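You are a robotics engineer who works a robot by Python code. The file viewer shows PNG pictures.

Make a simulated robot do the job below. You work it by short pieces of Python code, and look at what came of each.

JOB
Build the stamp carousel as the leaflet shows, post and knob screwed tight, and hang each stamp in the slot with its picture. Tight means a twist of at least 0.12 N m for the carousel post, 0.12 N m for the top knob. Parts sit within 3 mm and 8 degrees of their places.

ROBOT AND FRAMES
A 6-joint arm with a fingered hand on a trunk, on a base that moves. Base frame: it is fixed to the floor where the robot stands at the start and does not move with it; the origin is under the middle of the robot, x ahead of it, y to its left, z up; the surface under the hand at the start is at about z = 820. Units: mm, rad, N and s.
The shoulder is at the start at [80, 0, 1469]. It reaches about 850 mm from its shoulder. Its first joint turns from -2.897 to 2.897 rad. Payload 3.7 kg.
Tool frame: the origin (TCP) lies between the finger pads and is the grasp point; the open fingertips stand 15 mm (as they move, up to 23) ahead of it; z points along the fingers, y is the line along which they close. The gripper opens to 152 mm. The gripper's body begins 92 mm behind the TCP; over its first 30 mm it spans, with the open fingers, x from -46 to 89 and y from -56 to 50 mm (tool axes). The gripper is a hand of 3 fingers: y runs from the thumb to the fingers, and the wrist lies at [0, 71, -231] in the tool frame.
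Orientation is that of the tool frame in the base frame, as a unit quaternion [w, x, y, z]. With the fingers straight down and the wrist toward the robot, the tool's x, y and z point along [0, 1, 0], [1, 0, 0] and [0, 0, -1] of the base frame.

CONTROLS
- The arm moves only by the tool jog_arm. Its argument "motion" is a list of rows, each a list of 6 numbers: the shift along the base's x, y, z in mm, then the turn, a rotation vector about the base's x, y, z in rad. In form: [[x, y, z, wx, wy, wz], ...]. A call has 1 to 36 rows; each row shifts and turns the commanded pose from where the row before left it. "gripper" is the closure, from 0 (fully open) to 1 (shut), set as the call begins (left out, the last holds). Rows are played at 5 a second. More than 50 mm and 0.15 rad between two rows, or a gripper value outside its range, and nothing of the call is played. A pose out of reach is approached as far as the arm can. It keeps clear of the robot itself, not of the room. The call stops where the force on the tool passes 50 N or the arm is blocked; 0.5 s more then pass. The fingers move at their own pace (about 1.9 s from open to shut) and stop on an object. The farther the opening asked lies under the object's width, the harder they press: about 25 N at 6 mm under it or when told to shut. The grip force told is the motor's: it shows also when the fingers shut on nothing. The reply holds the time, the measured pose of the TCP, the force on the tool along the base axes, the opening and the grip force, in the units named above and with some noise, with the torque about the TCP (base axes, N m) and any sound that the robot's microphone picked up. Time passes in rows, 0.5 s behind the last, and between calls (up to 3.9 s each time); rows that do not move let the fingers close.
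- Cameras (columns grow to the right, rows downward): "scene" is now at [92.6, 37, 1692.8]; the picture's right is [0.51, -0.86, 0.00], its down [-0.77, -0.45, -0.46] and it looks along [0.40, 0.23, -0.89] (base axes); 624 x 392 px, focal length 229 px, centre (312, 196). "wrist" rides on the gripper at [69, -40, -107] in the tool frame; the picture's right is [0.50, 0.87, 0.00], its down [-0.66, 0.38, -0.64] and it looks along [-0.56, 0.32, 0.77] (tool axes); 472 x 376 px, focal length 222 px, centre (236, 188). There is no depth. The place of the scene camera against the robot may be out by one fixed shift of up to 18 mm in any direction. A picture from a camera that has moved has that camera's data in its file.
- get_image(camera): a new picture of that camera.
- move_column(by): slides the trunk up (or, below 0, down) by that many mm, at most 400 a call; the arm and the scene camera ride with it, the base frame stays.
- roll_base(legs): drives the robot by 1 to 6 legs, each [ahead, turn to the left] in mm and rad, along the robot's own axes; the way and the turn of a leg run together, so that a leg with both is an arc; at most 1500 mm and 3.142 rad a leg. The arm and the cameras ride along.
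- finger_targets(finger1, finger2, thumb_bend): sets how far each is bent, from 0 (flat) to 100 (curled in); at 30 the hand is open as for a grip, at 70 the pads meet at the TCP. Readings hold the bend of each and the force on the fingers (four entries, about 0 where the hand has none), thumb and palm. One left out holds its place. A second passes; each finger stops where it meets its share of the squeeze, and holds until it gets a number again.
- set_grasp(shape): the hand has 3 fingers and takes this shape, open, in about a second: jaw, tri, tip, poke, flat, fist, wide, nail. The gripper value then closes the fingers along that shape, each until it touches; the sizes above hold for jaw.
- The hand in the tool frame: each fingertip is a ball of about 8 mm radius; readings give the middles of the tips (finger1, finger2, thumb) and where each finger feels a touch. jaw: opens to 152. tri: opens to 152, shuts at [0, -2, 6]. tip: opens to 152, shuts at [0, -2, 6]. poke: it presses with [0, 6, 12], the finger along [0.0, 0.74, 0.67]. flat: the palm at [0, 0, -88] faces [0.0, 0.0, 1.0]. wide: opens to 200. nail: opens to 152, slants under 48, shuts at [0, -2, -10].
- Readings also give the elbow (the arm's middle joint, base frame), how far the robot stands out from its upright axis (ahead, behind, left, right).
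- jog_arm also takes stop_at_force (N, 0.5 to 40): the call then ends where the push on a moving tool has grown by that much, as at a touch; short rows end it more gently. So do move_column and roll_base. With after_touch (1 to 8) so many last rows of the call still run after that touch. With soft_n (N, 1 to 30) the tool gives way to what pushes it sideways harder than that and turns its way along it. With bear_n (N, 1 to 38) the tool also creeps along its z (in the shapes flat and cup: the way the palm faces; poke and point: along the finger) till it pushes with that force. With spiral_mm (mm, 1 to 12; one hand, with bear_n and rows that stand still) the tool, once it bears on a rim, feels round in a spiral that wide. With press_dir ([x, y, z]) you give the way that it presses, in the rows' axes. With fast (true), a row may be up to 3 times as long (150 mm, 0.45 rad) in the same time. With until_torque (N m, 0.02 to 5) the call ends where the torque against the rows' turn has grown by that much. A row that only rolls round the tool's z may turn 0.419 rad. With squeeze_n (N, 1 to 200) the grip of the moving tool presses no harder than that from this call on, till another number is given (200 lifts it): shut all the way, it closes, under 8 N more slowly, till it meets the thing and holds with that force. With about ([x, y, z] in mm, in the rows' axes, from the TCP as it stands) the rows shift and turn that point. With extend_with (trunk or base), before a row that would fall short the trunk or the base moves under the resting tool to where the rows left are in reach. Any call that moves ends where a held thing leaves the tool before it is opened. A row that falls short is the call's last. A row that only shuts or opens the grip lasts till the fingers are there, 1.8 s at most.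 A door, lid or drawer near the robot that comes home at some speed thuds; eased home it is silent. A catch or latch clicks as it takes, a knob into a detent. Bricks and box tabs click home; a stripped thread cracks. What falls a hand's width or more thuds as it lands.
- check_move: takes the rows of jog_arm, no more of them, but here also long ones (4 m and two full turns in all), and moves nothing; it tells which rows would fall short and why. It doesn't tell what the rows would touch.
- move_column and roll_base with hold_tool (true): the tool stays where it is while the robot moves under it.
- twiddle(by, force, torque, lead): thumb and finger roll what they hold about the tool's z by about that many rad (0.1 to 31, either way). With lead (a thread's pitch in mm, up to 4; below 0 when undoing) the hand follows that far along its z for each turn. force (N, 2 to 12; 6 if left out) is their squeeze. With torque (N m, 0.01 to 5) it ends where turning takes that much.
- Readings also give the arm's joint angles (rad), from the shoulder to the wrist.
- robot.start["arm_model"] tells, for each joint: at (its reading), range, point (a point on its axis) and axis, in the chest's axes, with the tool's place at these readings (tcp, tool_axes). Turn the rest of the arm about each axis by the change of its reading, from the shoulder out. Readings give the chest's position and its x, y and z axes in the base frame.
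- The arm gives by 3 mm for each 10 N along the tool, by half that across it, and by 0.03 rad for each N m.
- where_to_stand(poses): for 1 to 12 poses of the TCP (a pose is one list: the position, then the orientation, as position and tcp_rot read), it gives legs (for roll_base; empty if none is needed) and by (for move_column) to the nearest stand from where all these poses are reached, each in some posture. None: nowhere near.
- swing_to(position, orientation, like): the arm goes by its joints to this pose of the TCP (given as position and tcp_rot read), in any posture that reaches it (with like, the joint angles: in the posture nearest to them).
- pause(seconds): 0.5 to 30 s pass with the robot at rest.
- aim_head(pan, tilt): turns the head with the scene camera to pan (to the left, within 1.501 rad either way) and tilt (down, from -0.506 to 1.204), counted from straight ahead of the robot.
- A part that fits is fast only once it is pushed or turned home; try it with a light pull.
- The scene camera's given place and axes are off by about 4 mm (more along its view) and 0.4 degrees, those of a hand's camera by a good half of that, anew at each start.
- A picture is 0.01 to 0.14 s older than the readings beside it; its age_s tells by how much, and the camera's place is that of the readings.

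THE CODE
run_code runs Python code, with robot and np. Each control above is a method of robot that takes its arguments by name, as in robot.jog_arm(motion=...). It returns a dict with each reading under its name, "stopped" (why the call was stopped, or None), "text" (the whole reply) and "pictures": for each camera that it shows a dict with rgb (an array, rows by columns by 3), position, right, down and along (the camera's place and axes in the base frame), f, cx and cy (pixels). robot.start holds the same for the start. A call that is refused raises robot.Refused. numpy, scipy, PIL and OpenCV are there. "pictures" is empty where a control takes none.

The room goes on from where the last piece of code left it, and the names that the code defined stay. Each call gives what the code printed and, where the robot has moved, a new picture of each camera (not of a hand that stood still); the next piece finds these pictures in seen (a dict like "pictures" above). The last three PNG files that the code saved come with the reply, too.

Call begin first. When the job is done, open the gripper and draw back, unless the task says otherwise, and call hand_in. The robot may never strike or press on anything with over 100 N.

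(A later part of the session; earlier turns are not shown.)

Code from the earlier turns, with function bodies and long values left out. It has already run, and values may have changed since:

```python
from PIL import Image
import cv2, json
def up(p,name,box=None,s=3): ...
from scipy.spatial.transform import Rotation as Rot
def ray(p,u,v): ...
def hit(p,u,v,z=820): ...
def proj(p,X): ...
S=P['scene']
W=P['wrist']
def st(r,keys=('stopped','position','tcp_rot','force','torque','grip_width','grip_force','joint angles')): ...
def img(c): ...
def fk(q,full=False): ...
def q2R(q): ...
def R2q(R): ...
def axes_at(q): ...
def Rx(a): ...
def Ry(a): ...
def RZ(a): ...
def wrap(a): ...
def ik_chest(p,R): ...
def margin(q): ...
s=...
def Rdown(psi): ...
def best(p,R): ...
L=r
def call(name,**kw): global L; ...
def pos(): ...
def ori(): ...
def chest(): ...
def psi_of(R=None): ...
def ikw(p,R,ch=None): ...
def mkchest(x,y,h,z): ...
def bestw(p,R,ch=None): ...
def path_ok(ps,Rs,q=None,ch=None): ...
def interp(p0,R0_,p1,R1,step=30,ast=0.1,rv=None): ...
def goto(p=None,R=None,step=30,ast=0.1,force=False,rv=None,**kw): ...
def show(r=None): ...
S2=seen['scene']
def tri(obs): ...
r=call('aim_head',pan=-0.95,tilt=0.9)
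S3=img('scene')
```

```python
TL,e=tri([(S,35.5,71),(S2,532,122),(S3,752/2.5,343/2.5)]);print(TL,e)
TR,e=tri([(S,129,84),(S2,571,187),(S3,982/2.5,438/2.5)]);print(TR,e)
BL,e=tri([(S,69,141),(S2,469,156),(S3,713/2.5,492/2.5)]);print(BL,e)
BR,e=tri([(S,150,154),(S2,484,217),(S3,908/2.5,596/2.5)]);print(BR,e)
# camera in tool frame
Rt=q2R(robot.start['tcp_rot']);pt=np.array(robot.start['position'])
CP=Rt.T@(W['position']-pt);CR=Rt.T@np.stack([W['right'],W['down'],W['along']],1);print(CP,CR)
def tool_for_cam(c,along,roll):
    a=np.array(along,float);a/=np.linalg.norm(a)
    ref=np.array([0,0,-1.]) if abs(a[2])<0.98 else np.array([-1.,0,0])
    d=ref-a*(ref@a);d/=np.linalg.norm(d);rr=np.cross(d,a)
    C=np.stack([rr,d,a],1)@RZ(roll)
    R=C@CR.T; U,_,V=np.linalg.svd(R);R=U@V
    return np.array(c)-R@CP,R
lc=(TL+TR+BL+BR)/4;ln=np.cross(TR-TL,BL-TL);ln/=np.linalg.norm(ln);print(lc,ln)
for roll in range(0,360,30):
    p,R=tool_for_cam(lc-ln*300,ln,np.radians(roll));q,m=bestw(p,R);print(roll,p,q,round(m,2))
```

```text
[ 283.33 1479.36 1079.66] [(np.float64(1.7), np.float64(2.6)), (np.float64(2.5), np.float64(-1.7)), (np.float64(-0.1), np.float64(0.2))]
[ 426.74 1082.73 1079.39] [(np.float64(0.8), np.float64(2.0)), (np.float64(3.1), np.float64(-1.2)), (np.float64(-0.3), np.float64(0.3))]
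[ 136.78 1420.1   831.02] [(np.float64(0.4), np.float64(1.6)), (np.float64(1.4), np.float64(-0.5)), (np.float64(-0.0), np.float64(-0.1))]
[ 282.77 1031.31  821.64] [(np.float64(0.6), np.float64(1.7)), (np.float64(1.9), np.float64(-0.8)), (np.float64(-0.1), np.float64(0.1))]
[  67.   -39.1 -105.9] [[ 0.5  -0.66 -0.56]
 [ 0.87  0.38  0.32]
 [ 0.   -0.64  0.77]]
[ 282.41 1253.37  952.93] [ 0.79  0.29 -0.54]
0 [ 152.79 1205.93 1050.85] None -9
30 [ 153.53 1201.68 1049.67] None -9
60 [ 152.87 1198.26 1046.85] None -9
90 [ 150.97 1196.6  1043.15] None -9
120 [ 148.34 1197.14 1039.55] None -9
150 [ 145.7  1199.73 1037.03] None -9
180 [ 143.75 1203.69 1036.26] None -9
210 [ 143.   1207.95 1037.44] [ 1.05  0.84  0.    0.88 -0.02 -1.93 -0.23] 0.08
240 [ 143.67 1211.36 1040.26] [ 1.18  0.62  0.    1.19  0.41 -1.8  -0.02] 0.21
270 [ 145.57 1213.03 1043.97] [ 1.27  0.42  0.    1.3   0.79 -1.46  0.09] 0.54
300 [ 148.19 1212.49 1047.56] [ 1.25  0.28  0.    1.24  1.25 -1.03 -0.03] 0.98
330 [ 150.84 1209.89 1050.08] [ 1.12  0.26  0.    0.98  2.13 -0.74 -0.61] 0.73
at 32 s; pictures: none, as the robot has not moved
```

```python
def fkw(q,ch=None):
    c,C=ch if ch is not None else chest();p,R,pts=fk(q,True);return C@p+c,C@R,pts@C.T+c
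NV=np.array([0.952,0.305,0]);TV=np.array([-0.305,0.952,0])
HP=np.array([[81,50,14],[-81,50,14],[0,-93,14],[89,-56,-92],[-46,-56,-92],[89,50,-92],[-46,50,-92],[90,-55,-125],[0,0,14]],float)
def jpath(q1,q0=None,step=25,ast=0.1):
    q0=np.array(L['joint angles']) if q0 is None else q0
    N=200;Ps=[fkw(q0+(q1-q0)*i/N) for i in range(N+1)]
    keep=[0]
    for i in range(1,N+1):
        a=Ps[keep[-1]];b=Ps[i]
        if i==N or np.linalg.norm(b[0]-a[0])>step or Rot.from_matrix(b[1]@a[1].T).magnitude()>ast: keep.append(i)
    return [Ps[i] for i in keep]
def jinfo(Ps):
    H=np.concatenate([p+HP@R.T for p,R,_ in Ps]);E=np.array([x[2][3] for x in Ps]);Wc=np.array([x[2][5] for x in Ps])
    print('n',len(Ps),'hand zmin %.0f nmax %.0f tmin %.0f tmax %.0f'%(H[:,2].min(),(H@NV).max(),(H@TV).min(),(H@TV).max()),'elbow zmin %.0f wrist zmin %.0f'%(E[:,2].min(),Wc[:,2].min()))
    return H[:,2].min()
def gojoint(q1,zmin=930,**kw):
    Ps=jpath(np.array(q1,float))
    if jinfo(Ps)<zmin: raise Exception('too low')
    rows=[list(map(float,np.r_[b[0]-a[0],Rot.from_matrix(b[1]@a[1].T).as_rotvec()])) for a,b in zip(Ps,Ps[1:])]
    for i in range(0,len(rows),36):
        r=call('jog_arm',motion=rows[i:i+36],**kw)
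        if r['stopped']: print('STOPPED',r['stopped']);break
    return r
p,R=tool_for_cam(lc-ln*300,ln,np.radians(270));q,m=bestw(p,R)
jinfo(jpath(q))
```

```text
n 17 hand zmin 970 nmax 573 tmin 1001 tmax 1181 elbow zmin 1149 wrist zmin 1178
at 32 s; pictures: none, as the robot has not moved
```

```python
gojoint(q);show()
w=img('wrist')
up(np.ascontiguousarray(np.rot90(w['rgb'],1)),'a.png',None,3)
```

```text
n 17 hand zmin 970 nmax 573 tmin 1001 tmax 1181 elbow zmin 1149 wrist zmin 1178
t 35.6 stop None p [145.3, 1214.2, 1041.6] psi -7.4 z [ 0.39  0.82 -0.41] F [1.5, 0.7, 0.1] T [-0.04, 0.01, -0.02] w 152.0 gf 0.0 q [1.267, 0.424, 0.0, 1.297, 0.794, -1.464, 0.086]
   {"joints allow a turn about the tool's z of": [2.618, -2.967]}
at 36 s; pictures: scene, wrist, a.png
```

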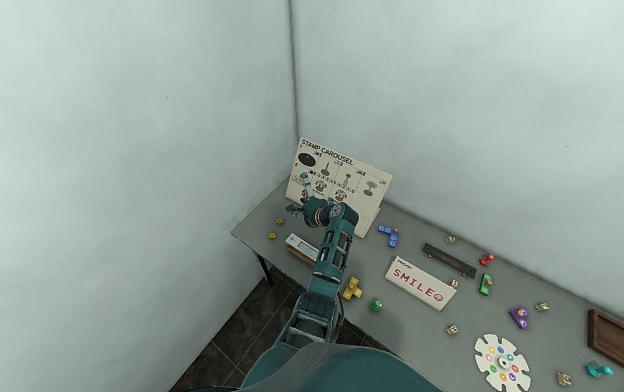

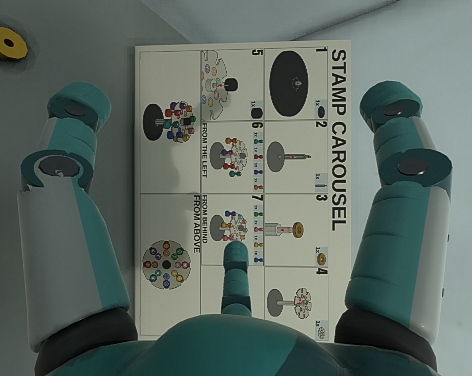

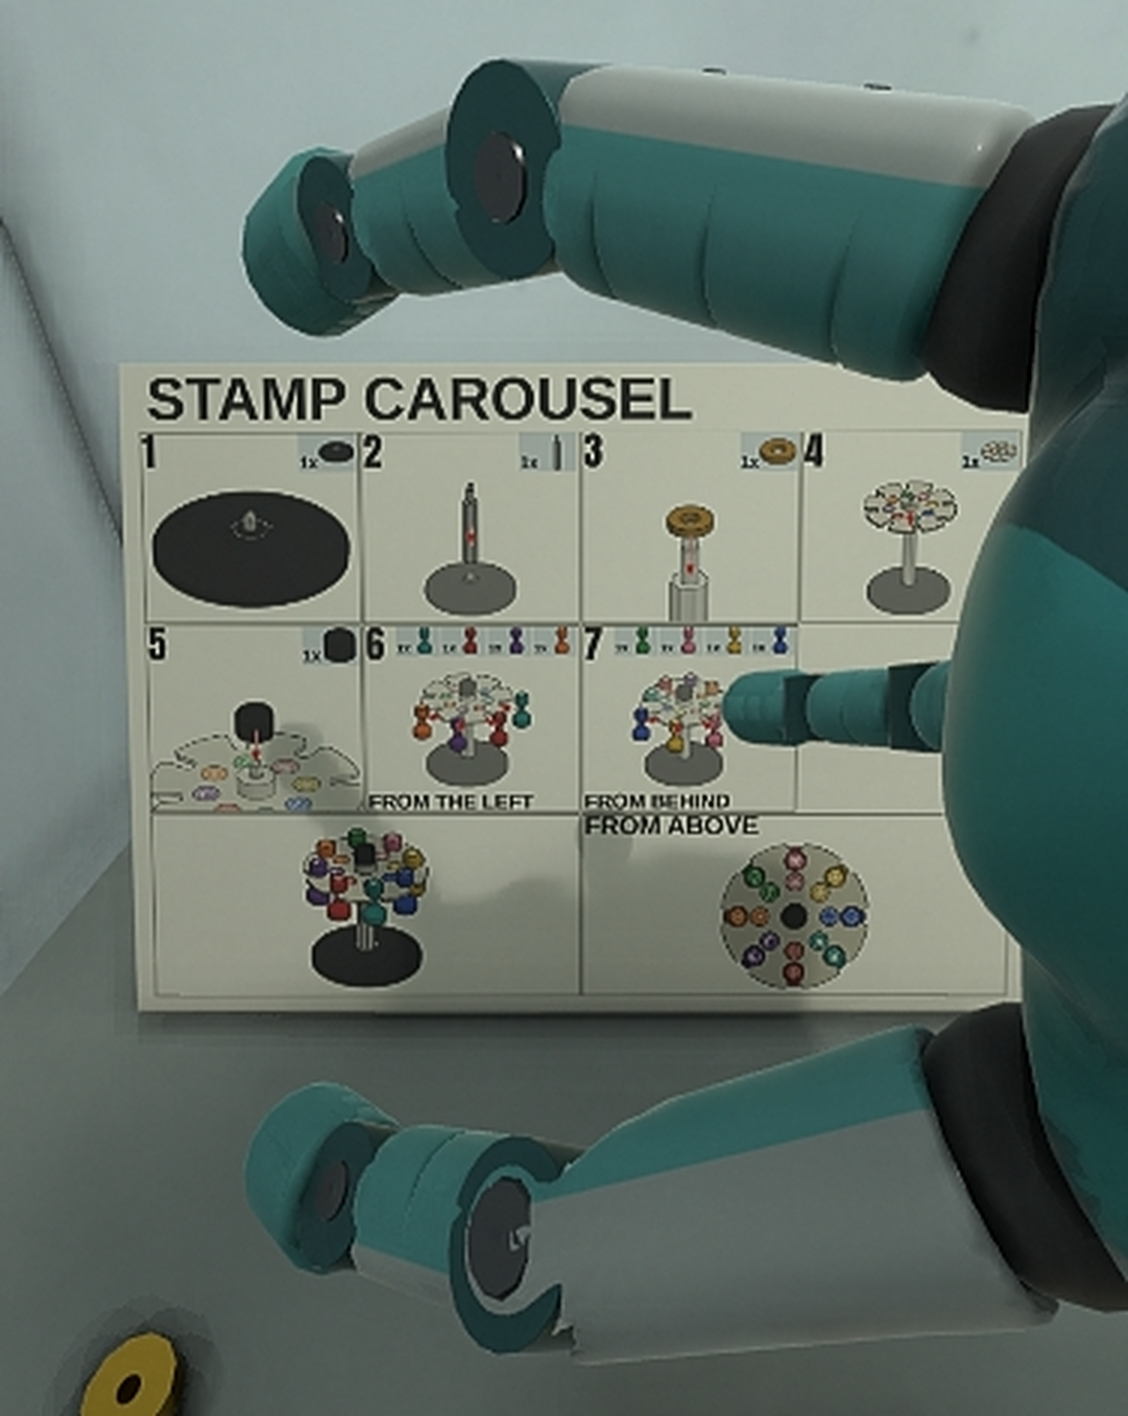

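```python
Z6=[0,0,0,0,0,0]
call('jog_arm',motion=[Z6]*3,gripper=1.0);show();print(L['fingertips'])
lu=(TR-TL)/np.linalg.norm(TR-TL);lv=np.cross(ln,lu)
ims=[]
for k,(du,dv) in enumerate([(-10,-20),(130,-20)]):
    p,R=tool_for_cam(lc-ln*195+lu*du+lv*dv,ln,np.radians(270));goto(p,R);show()
    w=img('wrist');up(np.ascontiguousarray(np.rot90(w['rgb'],1))[60:420,0:260],'ab'[k]+'.png',None,4)
```

```text
t 41.5 stop None p [145.2, 1214.3, 1041.6] psi -7.5 z [ 0.39  0.82 -0.41] F [-0.6, -0.9, 0.1] T [0.0, -0.04, -0.04] w 0.2 gf 22.1 q [1.267, 0.424, 0.0, 1.299, 0.792, -1.466, 0.089]
   {'mean force': [0.06, -0.11, 0.03], "joints allow a turn about the tool's z of": [2.618, -2.967]}
[[7.0, 4.8, 7.9], [-7.7, 4.6, 8.1], [1.1, -7.4, 7.2]]
Traceback (most recent call last):
  File "code12", line 7, in <module>
    p,R=tool_for_cam(lc-ln*195+lu*du+lv*dv,ln,np.radians(270));goto(p,R);show()
                                                               ~~~~^^^^^
  File "code7", line 40, in goto
    if (mm<-0.005 or jump>0.7) and not force: raise Exception(f'path bad margin {mm:.2f} jump {jump:.2f} q {q}')
                                              ^^^^^^^^^^^^^^^^^^^^^^^^^^^^^^^^^^^^^^^^^^^^^^^^^^^^^^^^^^^^^^^^^^
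Exception: path bad margin -9.00 jump 9.00 q None
at 42 s; pictures: scene, wrist
```

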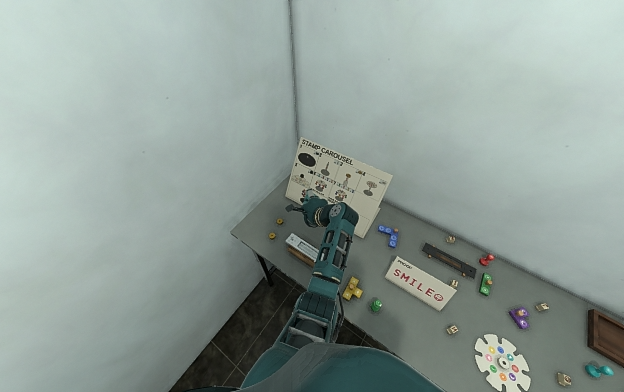

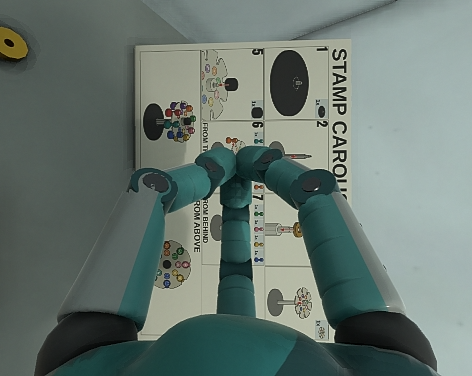

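```python
call('move_column',by=-110,hold_tool=True);show();print(L['elbow'],L['chest position'])
for k,(du,dv) in enumerate([(0,-20),(150,-20),(230,20)]):
    p,R=tool_for_cam(lc-ln*195+lu*du+lv*dv,ln,np.radians(270));goto(p,R);show();print(L['elbow'])
    w=img('wrist');up(np.ascontiguousarray(np.rot90(w['rgb'],1))[60:420,0:240],'abc'[k]+'.png',None,4)
```

```text
t 43.7 stop None p [146.1, 1213.5, 1044.3] psi -7.7 z [ 0.39  0.83 -0.41] F [0.7, 0.4, -0.1] T [0.01, -0.03, 0.03] w 0.2 gf 25.3 q [1.267, 0.489, 0.0, 1.606, 0.801, -1.721, 0.351]
[-84.3, 876.1, 1074.9] [-218.5, 691.4, 1362.6]
t 45.0 stop None p [239.4, 1247.0, 1000.9] psi -7.4 z [ 0.39  0.82 -0.41] F [0.1, 0.0, -0.2] T [0.0, 0.0, 0.01] w 0.2 gf 24.5 q [1.314, 0.794, 0.0, 0.873, 0.803, -1.459, 0.009]
   {"joints allow a turn about the tool's z of": [2.793, -3.142]}
[-16.6, 908.3, 1146.2]
t 46.7 stop None p [288.3, 1106.4, 1005.0] psi -8.0 z [ 0.39  0.82 -0.41] F [0.1, -0.3, 0.1] T [0.0, -0.03, 0.01] w 0.2 gf 24.8 q [1.6, 0.737, 0.0, 0.993, 0.843, -1.707, -0.126]
   {"joints allow a turn about the tool's z of": [2.967, -2.793]}
[2.5, 836.2, 1135.7]
t 48.0 stop None p [297.4, 1025.2, 972.0] psi -7.5 z [ 0.39  0.83 -0.41] F [0.4, -0.4, 0.8] T [-0.03, 0.02, 0.0] w 0.2 gf 24.8 q [1.759, 0.71, 0.0, 0.918, 0.831, -1.761, -0.318]
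   {"joints allow a turn about the tool's z of": [3.142, -2.618]}
[7.0, 796.4, 1125.1]
at 48 s; pictures: scene, wrist, a.png, b.png, c.png
```

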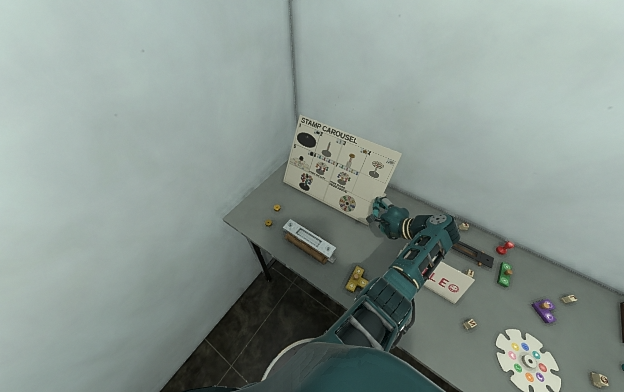

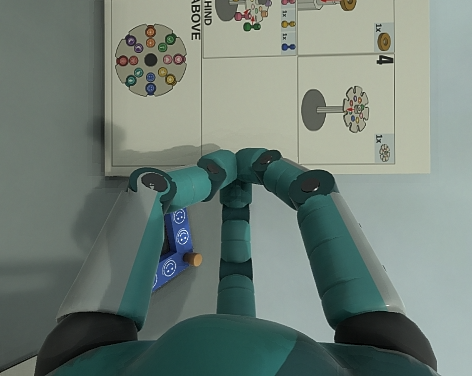

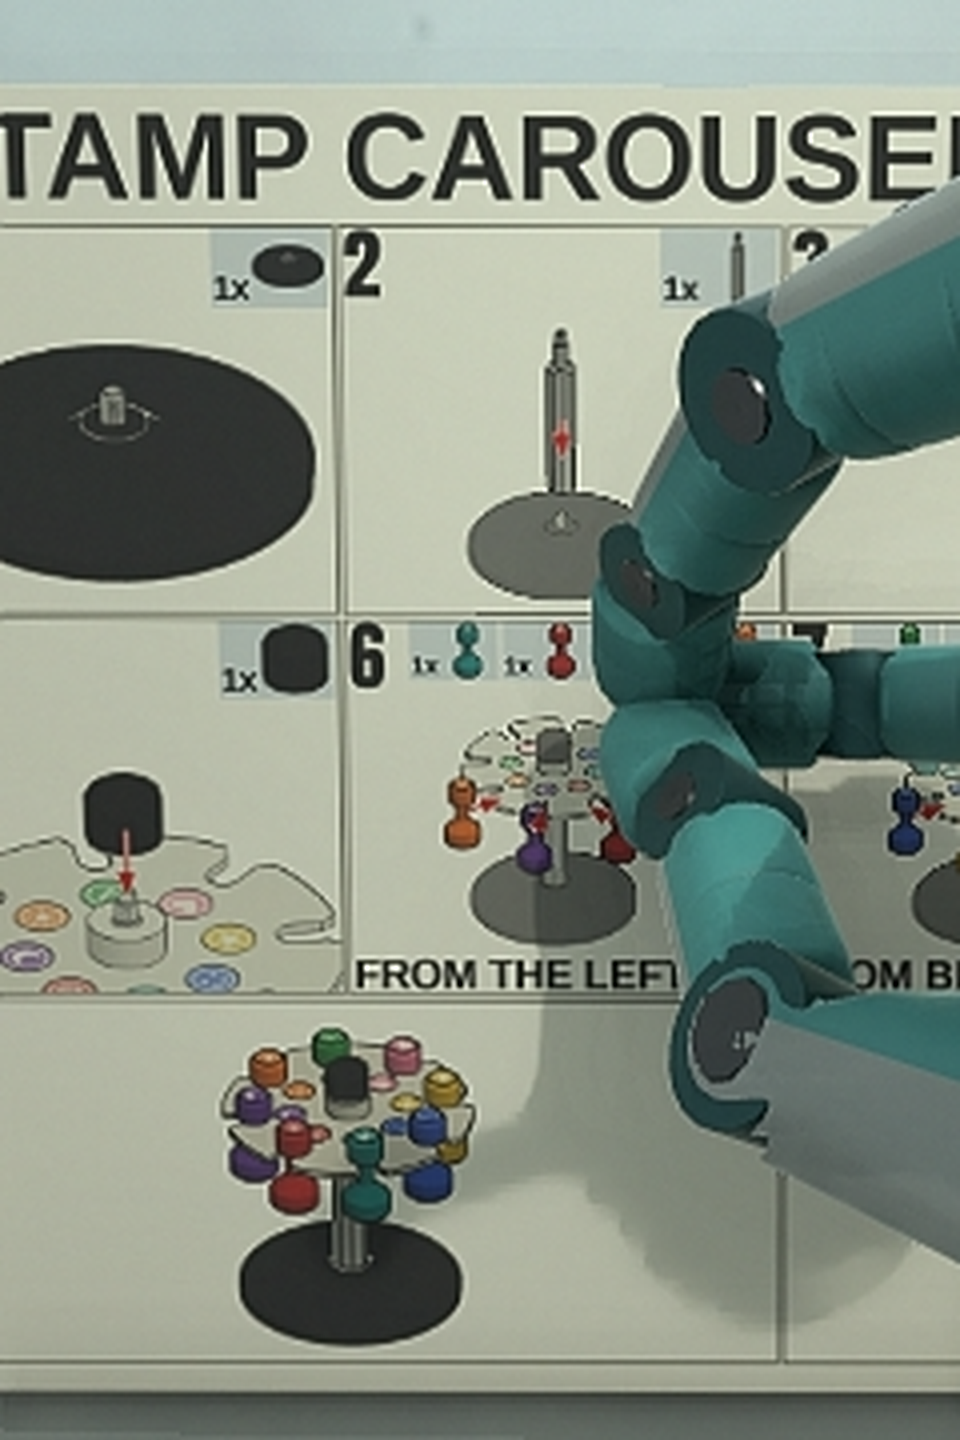

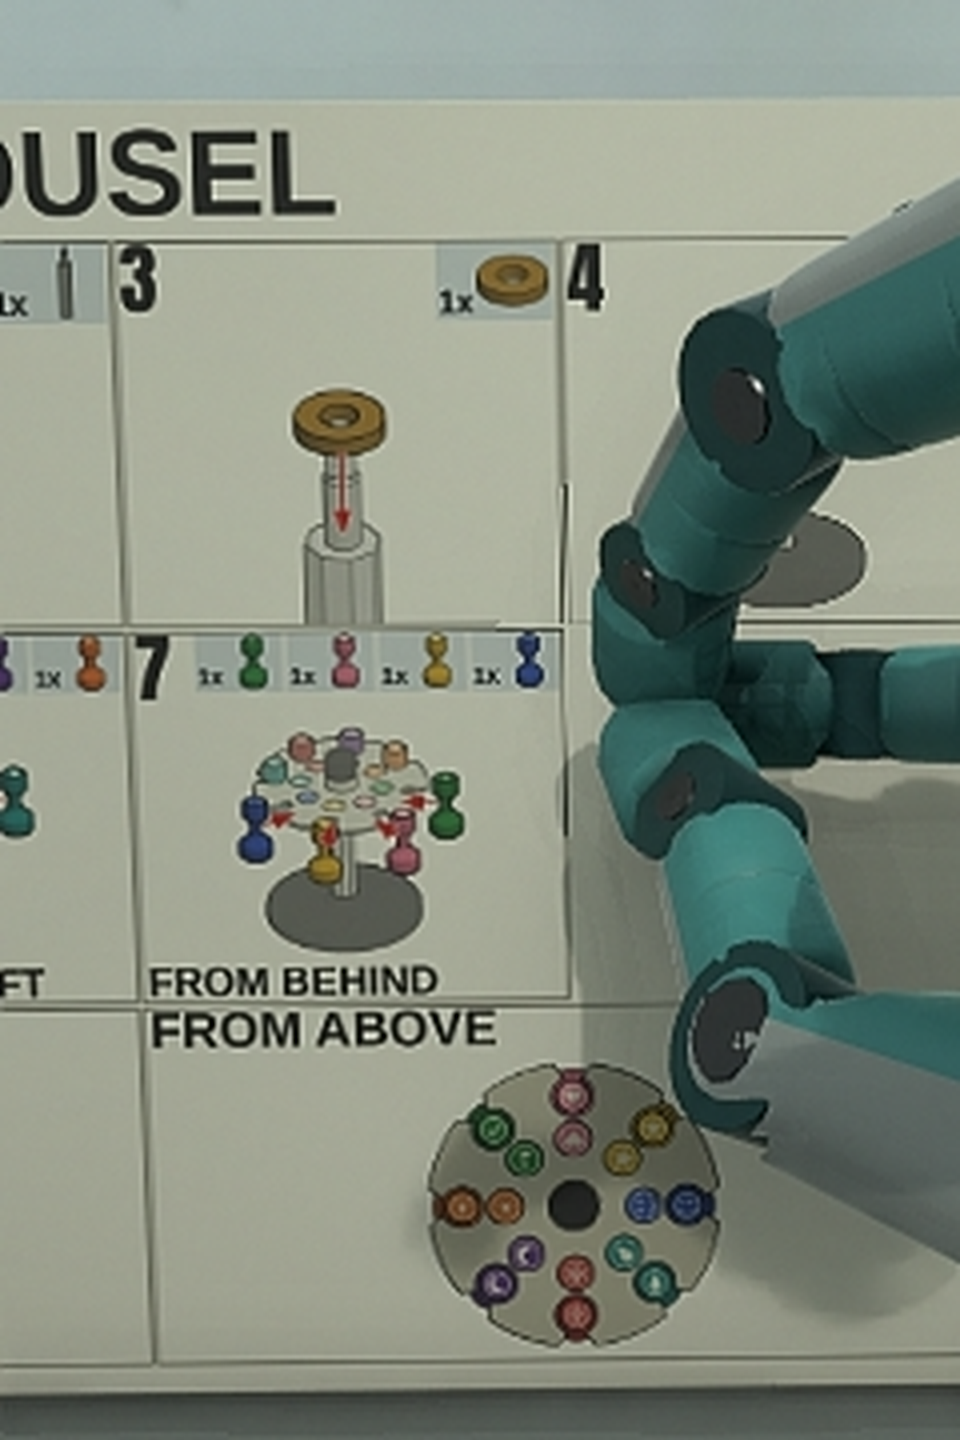

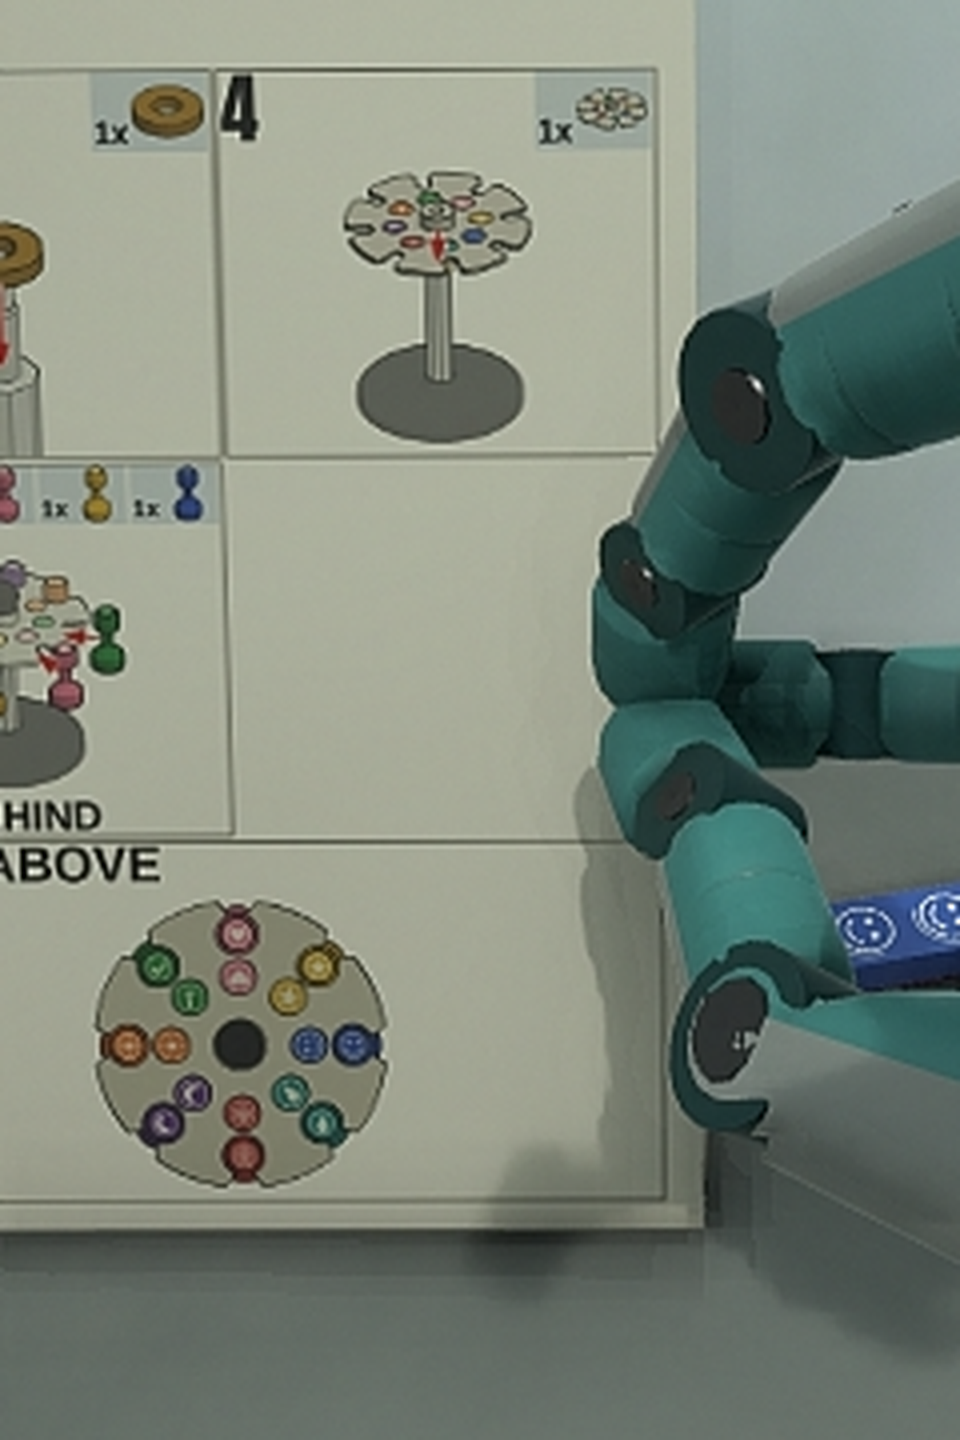

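```python
import time;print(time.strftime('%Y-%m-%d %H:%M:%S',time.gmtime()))
def NT(n,t,z=0): return NV*n+TV*t+np.array([0,0,z])
def toNT(p): return np.array([np.dot(p[:2],NV[:2]),np.dot(p[:2],TV[:2])]+list(p[2:]))
goto(pos()+NT(-110,0,70));show()
call('move_column',by=110);show()
def shoulder(): c,C=chest();return c+C@[80,0,0]
def radial(p): d=np.array(p)-shoulder();return np.arctan2(d[1],d[0])
print(toNT(shoulder()))
p=NT(400,800,1030);R=Rdown(radial(p)+np.radians(125));q,m=bestw(p,R);print(q,m);jinfo(jpath(q))
```

```text
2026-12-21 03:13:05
Traceback (most recent call last):
  File "code14", line 5, in <module>
    goto(pos()+NT(-110,0,70));show()
    ~~~~^^^^^^^^^^^^^^^^^^^^^
  File "code7", line 40, in goto
    if (mm<-0.005 or jump>0.7) and not force: raise Exception(f'path bad margin {mm:.2f} jump {jump:.2f} q {q}')
                                              ^^^^^^^^^^^^^^^^^^^^^^^^^^^^^^^^^^^^^^^^^^^^^^^^^^^^^^^^^^^^^^^^^^
Exception: path bad margin -0.11 jump 0.21 q [ 1.81  0.41  0.    1.74  1.   -2.12  0.09]
at 48 s; pictures: none, as the robot has not moved
```

```python
goto(pos()+NT(-40,0,10));show()
call('move_column',by=108);show()
def shoulder(): c,C=chest();return c+C@[80,0,0]
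def radial(p): d=np.array(p)-shoulder();return np.arctan2(d[1],d[0])
print(toNT(shoulder()))
p=NT(420,800,1010);R=Rdown(radial(p)+np.radians(135));q,m=bestw(p,R);print(q,m);jinfo(jpath(q))
```

```text
t 48.9 stop None p [258.6, 1013.0, 982.0] psi -7.5 z [ 0.39  0.82 -0.41] F [0.1, 0.1, -0.1] T [0.0, 0.0, -0.01] w 0.2 gf 25.2 q [1.777, 0.56, 0.0, 1.241, 0.862, -1.888, -0.195]
   {"joints allow a turn about the tool's z of": [3.142, -2.793]}
t 50.8 stop None p [259.6, 1010.9, 1090.4] psi -7.6 z [ 0.39  0.82 -0.41] F [-0.4, -0.7, 0.5] T [-0.01, 0.0, 0.01] w 0.2 gf 25.4 q [1.777, 0.562, 0.0, 1.253, 0.867, -1.897, -0.183]
[   3.18  803.63 1464.5 ]
[ 1.44  0.27  0.    1.81 -0.54 -1.6  -2.37] 0.4069330491836296
n 26 hand zmin 949 nmax 628 tmin 697 tmax 984 elbow zmin 1145 wrist zmin 1223
at 51 s; pictures: scene, wrist
```

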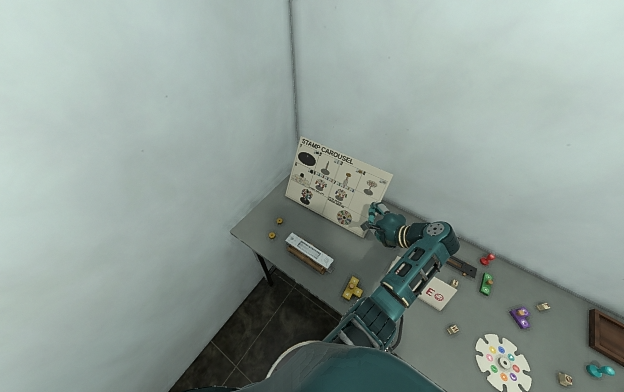

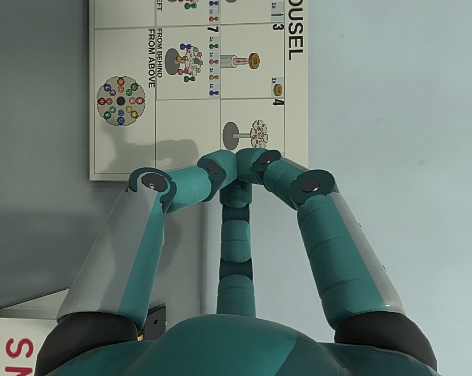

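```python
gojoint(q);show()
call('jog_arm',motion=[Z6]*2,gripper=0.0)
w=img('wrist');up(w,'a.png',None,3)
```

```text
n 26 hand zmin 949 nmax 628 tmin 697 tmax 984 elbow zmin 1145 wrist zmin 1223
t 56.2 stop None p [153.8, 889.9, 1011.0] psi 152.7 z [-0.01 -0.   -1.  ] F [0.1, 0.1, 0.1] T [-0.01, 0.0, 0.03] w 0.2 gf 25.5 q [1.44, 0.271, 0.0, 1.806, -0.534, -1.604, -2.377]
   {"joints allow a turn about the tool's z of": [0.698, -0.524]}
at 58 s; pictures: scene, wrist, a.png
```

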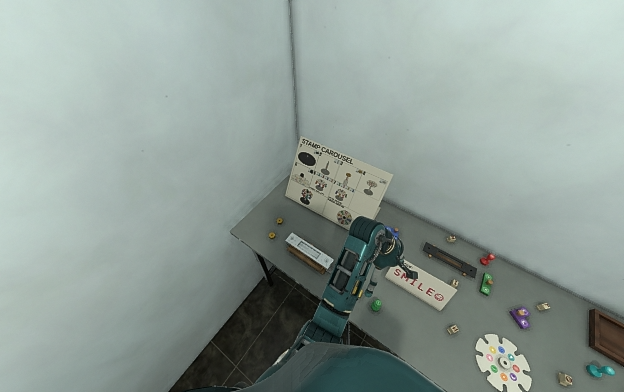

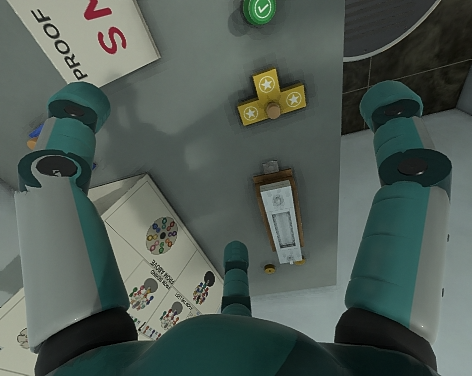

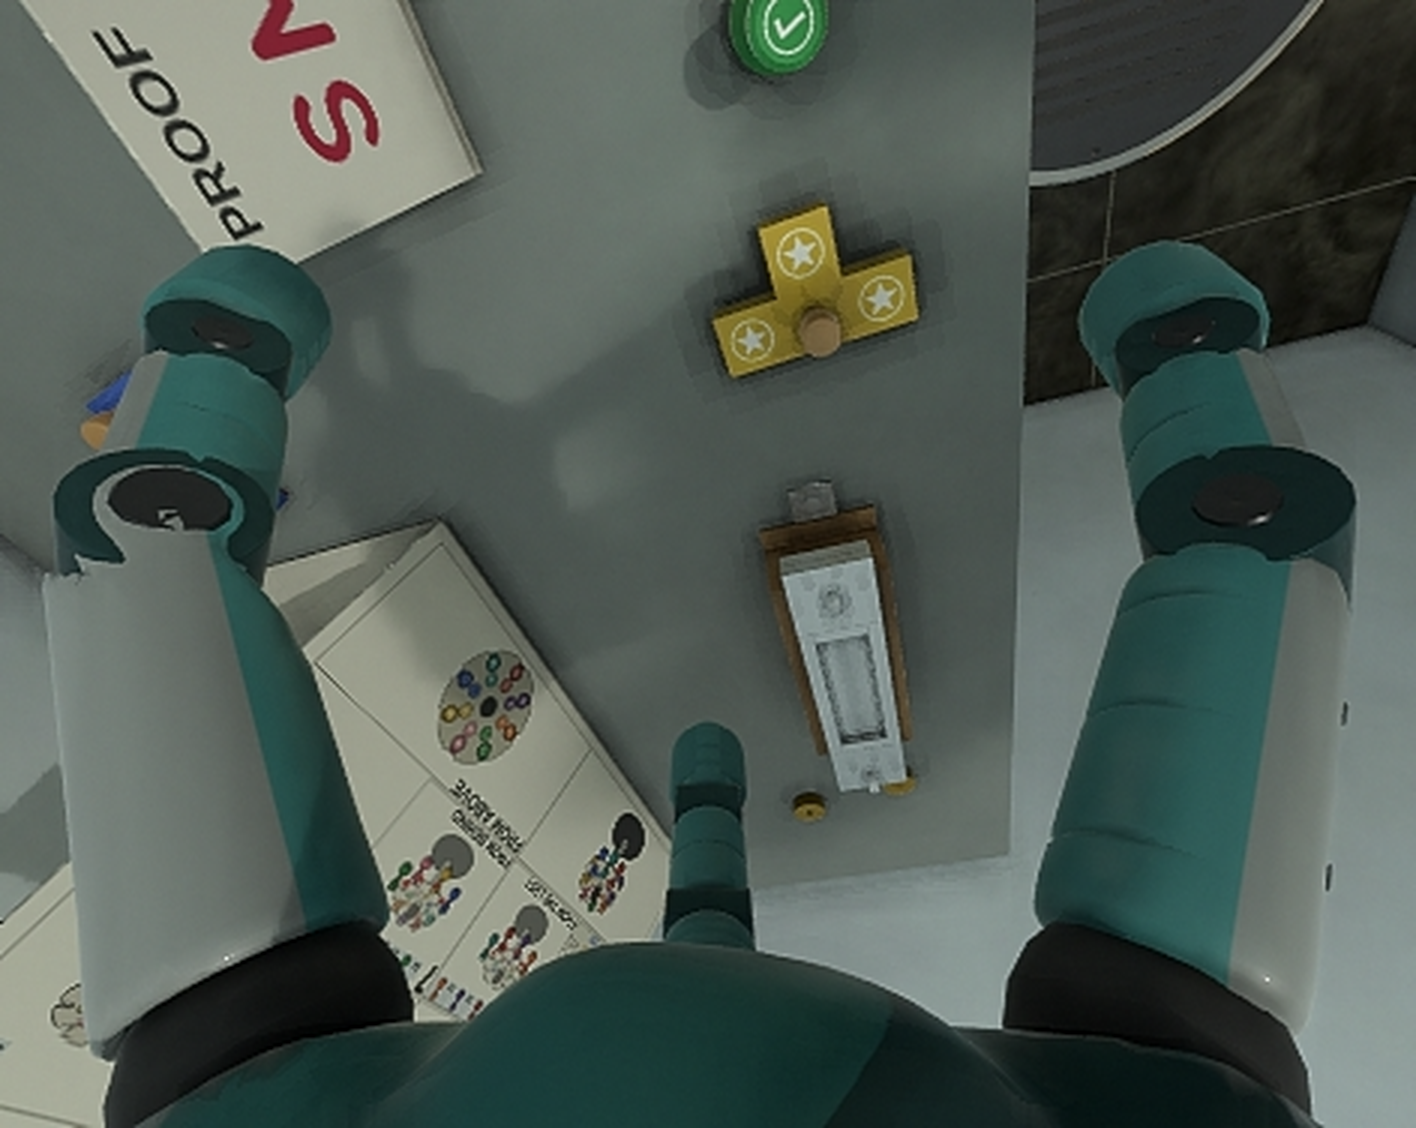

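```python
VIEWS={}
def snap(name,cam='wrist'):
    r=robot.get_image(camera=cam);p=r['pictures'][cam]
    p['tcp']=np.array(r['position'],float);p['R']=q2R(r['tcp_rot']);p['q']=r['joint angles'];VIEWS[name]=p;return p
snap('green0')
goto(pos()+[0,0,20])
call('roll_base',legs=[[-500,0]]);show();print(toNT(shoulder()),L['robot x, y, heading'])
call('aim_head',pan=-1.5,tilt=1.0)
w=snap('d0');up(w,'a.png',None,3)
s=snap('s_d0','scene');up(s,'b.png',None,2.5)
```

```text
Traceback (most recent call last):
  File "code17", line 6, in <module>
    snap('green0')
    ~~~~^^^^^^^^^^
  File "code17", line 5, in snap
    p['tcp']=np.array(r['position'],float);p['R']=q2R(r['tcp_rot']);p['q']=r['joint angles'];VIEWS[name]=p;return p
                      ~^^^^^^^^^^^^
KeyError: 'position'
at 58 s; pictures: none, as the robot has not moved
```

```python
def snap(name,cam='wrist'):
    r=robot.get_image(camera=cam);p=r['pictures'][cam]
    p['tcp']=pos();p['R']=ori();p['q']=L['joint angles'];VIEWS[name]=p;return p
snap('green0')
goto(pos()+[0,0,20])
call('roll_base',legs=[[-500,0]]);show();print(toNT(shoulder()),L['robot x, y, heading'])
call('aim_head',pan=-1.5,tilt=1.0)
w=snap('d0');up(w,'a.png',None,3)
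s=snap('s_d0','scene');up(s,'b.png',None,2.5)
```

```text
t 61.2 stop None p [306.3, 414.3, 1031.7] psi 152.7 z [-0.01  0.   -1.  ] F [-0.2, -0.9, -0.2] T [0.01, 0.03, -0.01] w 151.4 gf 0.1 q [1.438, 0.297, 0.0, 1.852, -0.536, -1.667, -2.412]
[   0.26  301.53 1464.81] [-69.8, 213.2, 1.879]
at 63 s; pictures: scene, wrist, a.png, b.png
```

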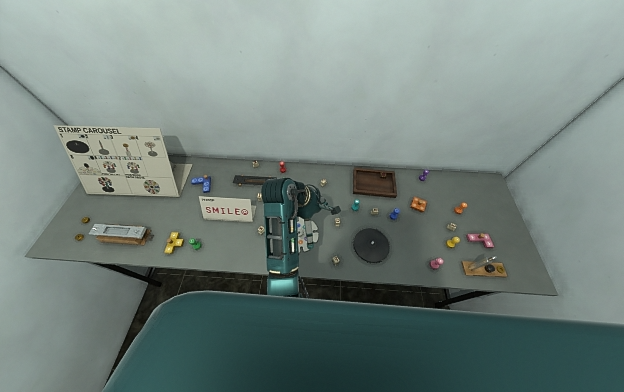

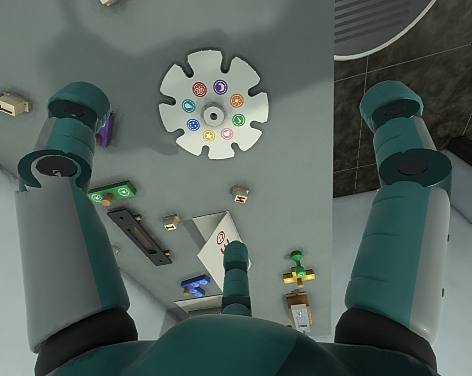

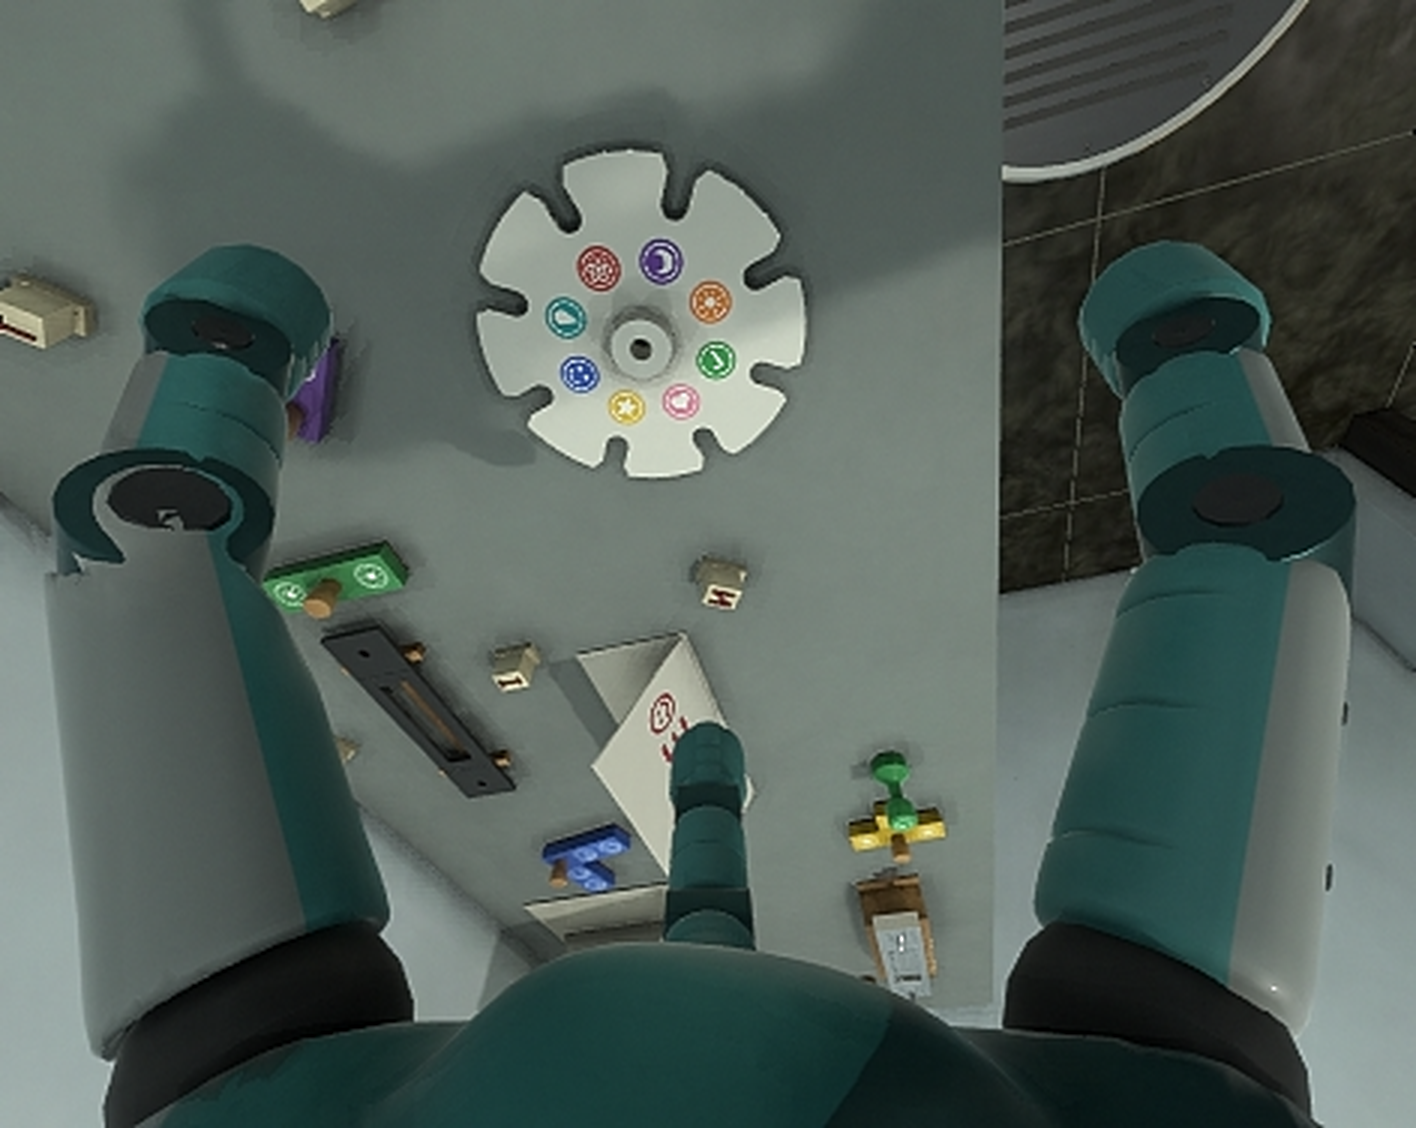

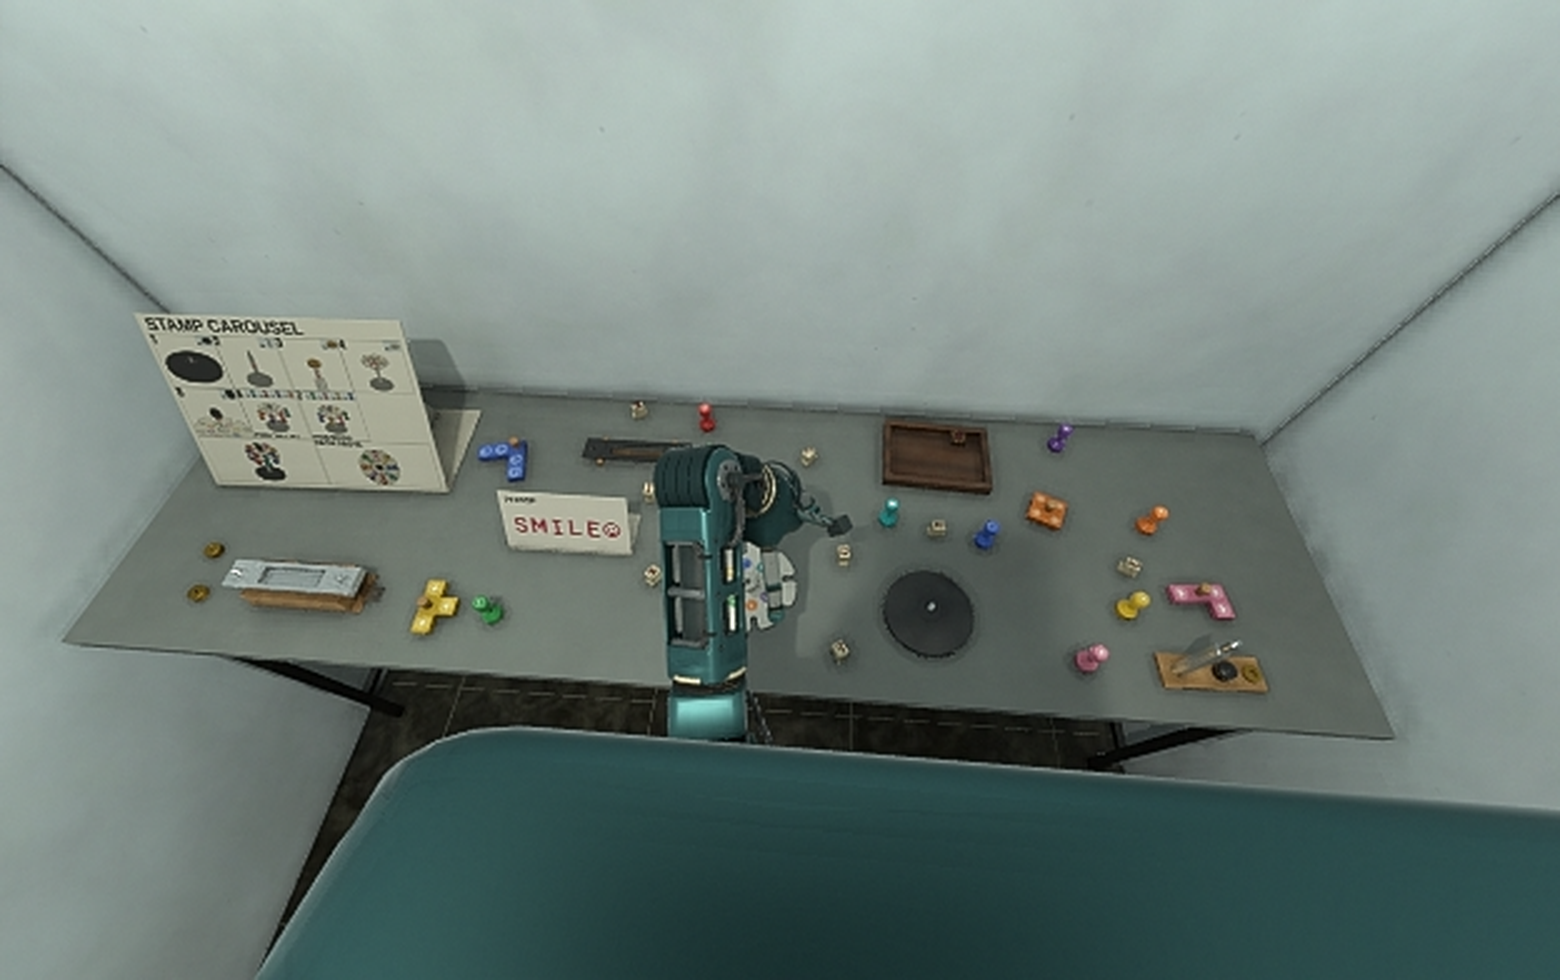

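```python
def rect(p,c,z,half=100,res=5):
    # top view: right = -t, up = +n
    n=int(2*half*res);g=(np.arange(n)+0.5)/res-half
    A,B=np.meshgrid(g,g)
    X=np.array([c[0],c[1],z])+A[...,None]*(-TV)+B[...,None]*(-NV)
    uv=proj(p,X)-0.5
    return cv2.remap(p['rgb'],uv[...,0].astype(np.float32),uv[...,1].astype(np.float32),cv2.INTER_CUBIC)
DC=hit(w,641/3,330/3,824);print(DC,toNT(DC))
def settle(n=2): return call('jog_arm',motion=[Z6]*n)
plan=[(DC+[0,0,130],135),(DC+[0,0,70],100),(DC+[0,0,70],165),(DC+NT(20,-40,110),110),(DC+NT(-40,30,180),150)]
for i,(p,ps) in enumerate(plan):
    R=Rdown(radial(p)+np.radians(ps));goto(p,R);settle();snap('d%d'%(i+1));show()
Image.fromarray(np.concatenate([np.concatenate([VIEWS['d%d'%i]['rgb'] for i in rr],1) for rr in ((0,1,2),(3,4,5))],0)).save('a.png')
Image.fromarray(rect(VIEWS['d2'],DC,824)).save('b.png')
```

```text
[333.25 455.89 824.  ] [456.3  332.37 824.  ]
t 64.3 stop None p [333.1, 456.3, 953.3] psi 156.2 z [-0. -0. -1.] F [0.3, -0.6, -0.2] T [-0.01, 0.0, -0.01] w 151.4 gf 0.1 q [1.384, 0.347, 0.0, 1.463, -0.543, -1.37, -2.243]
   {'mean force': [0.22, -0.12, -0.04], "joints allow a turn about the tool's z of": [1.396, -0.524]}
t 66.6 stop None p [333.7, 456.8, 897.1] psi 121.8 z [-0.    0.01 -1.  ] F [0.4, -0.3, 0.3] T [0.0, 0.0, 0.01] w 151.4 gf 0.0 q [1.354, 0.487, 0.0, 1.016, -0.696, -1.496, -1.546]
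   {'mean force': [-0.23, -0.19, 0.22], "joints allow a turn about the tool's z of": [0.873, -1.222]}
t 69.9 stop None p [334.3, 454.3, 890.8] psi -173.4 z [ 0.01 -0.   -1.  ] F [-0.5, -0.3, -0.3] T [-0.01, 0.0, 0.02] w 151.4 gf 0.1 q [1.463, 0.269, 0.0, 1.342, -0.241, -0.944, -2.766]
   {'mean force': [-0.18, 0.39, -0.2], "joints allow a turn about the tool's z of": [1.92, -0.175]}
t 73.3 stop None p [362.6, 423.3, 933.5] psi 126.5 z [ 0.    0.01 -1.  ] F [-0.2, -0.2, -0.2] T [0.05, 0.01, 0.02] w 151.4 gf 0.0 q [1.449, 0.487, 0.0, 1.161, -0.679, -1.494, -1.775]
   {'mean force': [0.25, 0.03, 0.14], "joints allow a turn about the tool's z of": [1.047, -1.047]}
t 76.1 stop None p [284.8, 471.6, 1003.4] psi 175.5 z [ 0.01 -0.01 -1.  ] F [-0.5, 0.7, -0.1] T [0.0, 0.01, -0.02] w 151.4 gf 0.1 q [1.328, 0.237, 0.0, 1.826, -0.396, -1.471, -2.597]
   {'mean force': [-0.12, -0.05, -0.05], "joints allow a turn about the tool's z of": [1.047, -0.349]}
at 76 s; pictures: scene, wrist, a.png, b.png
```

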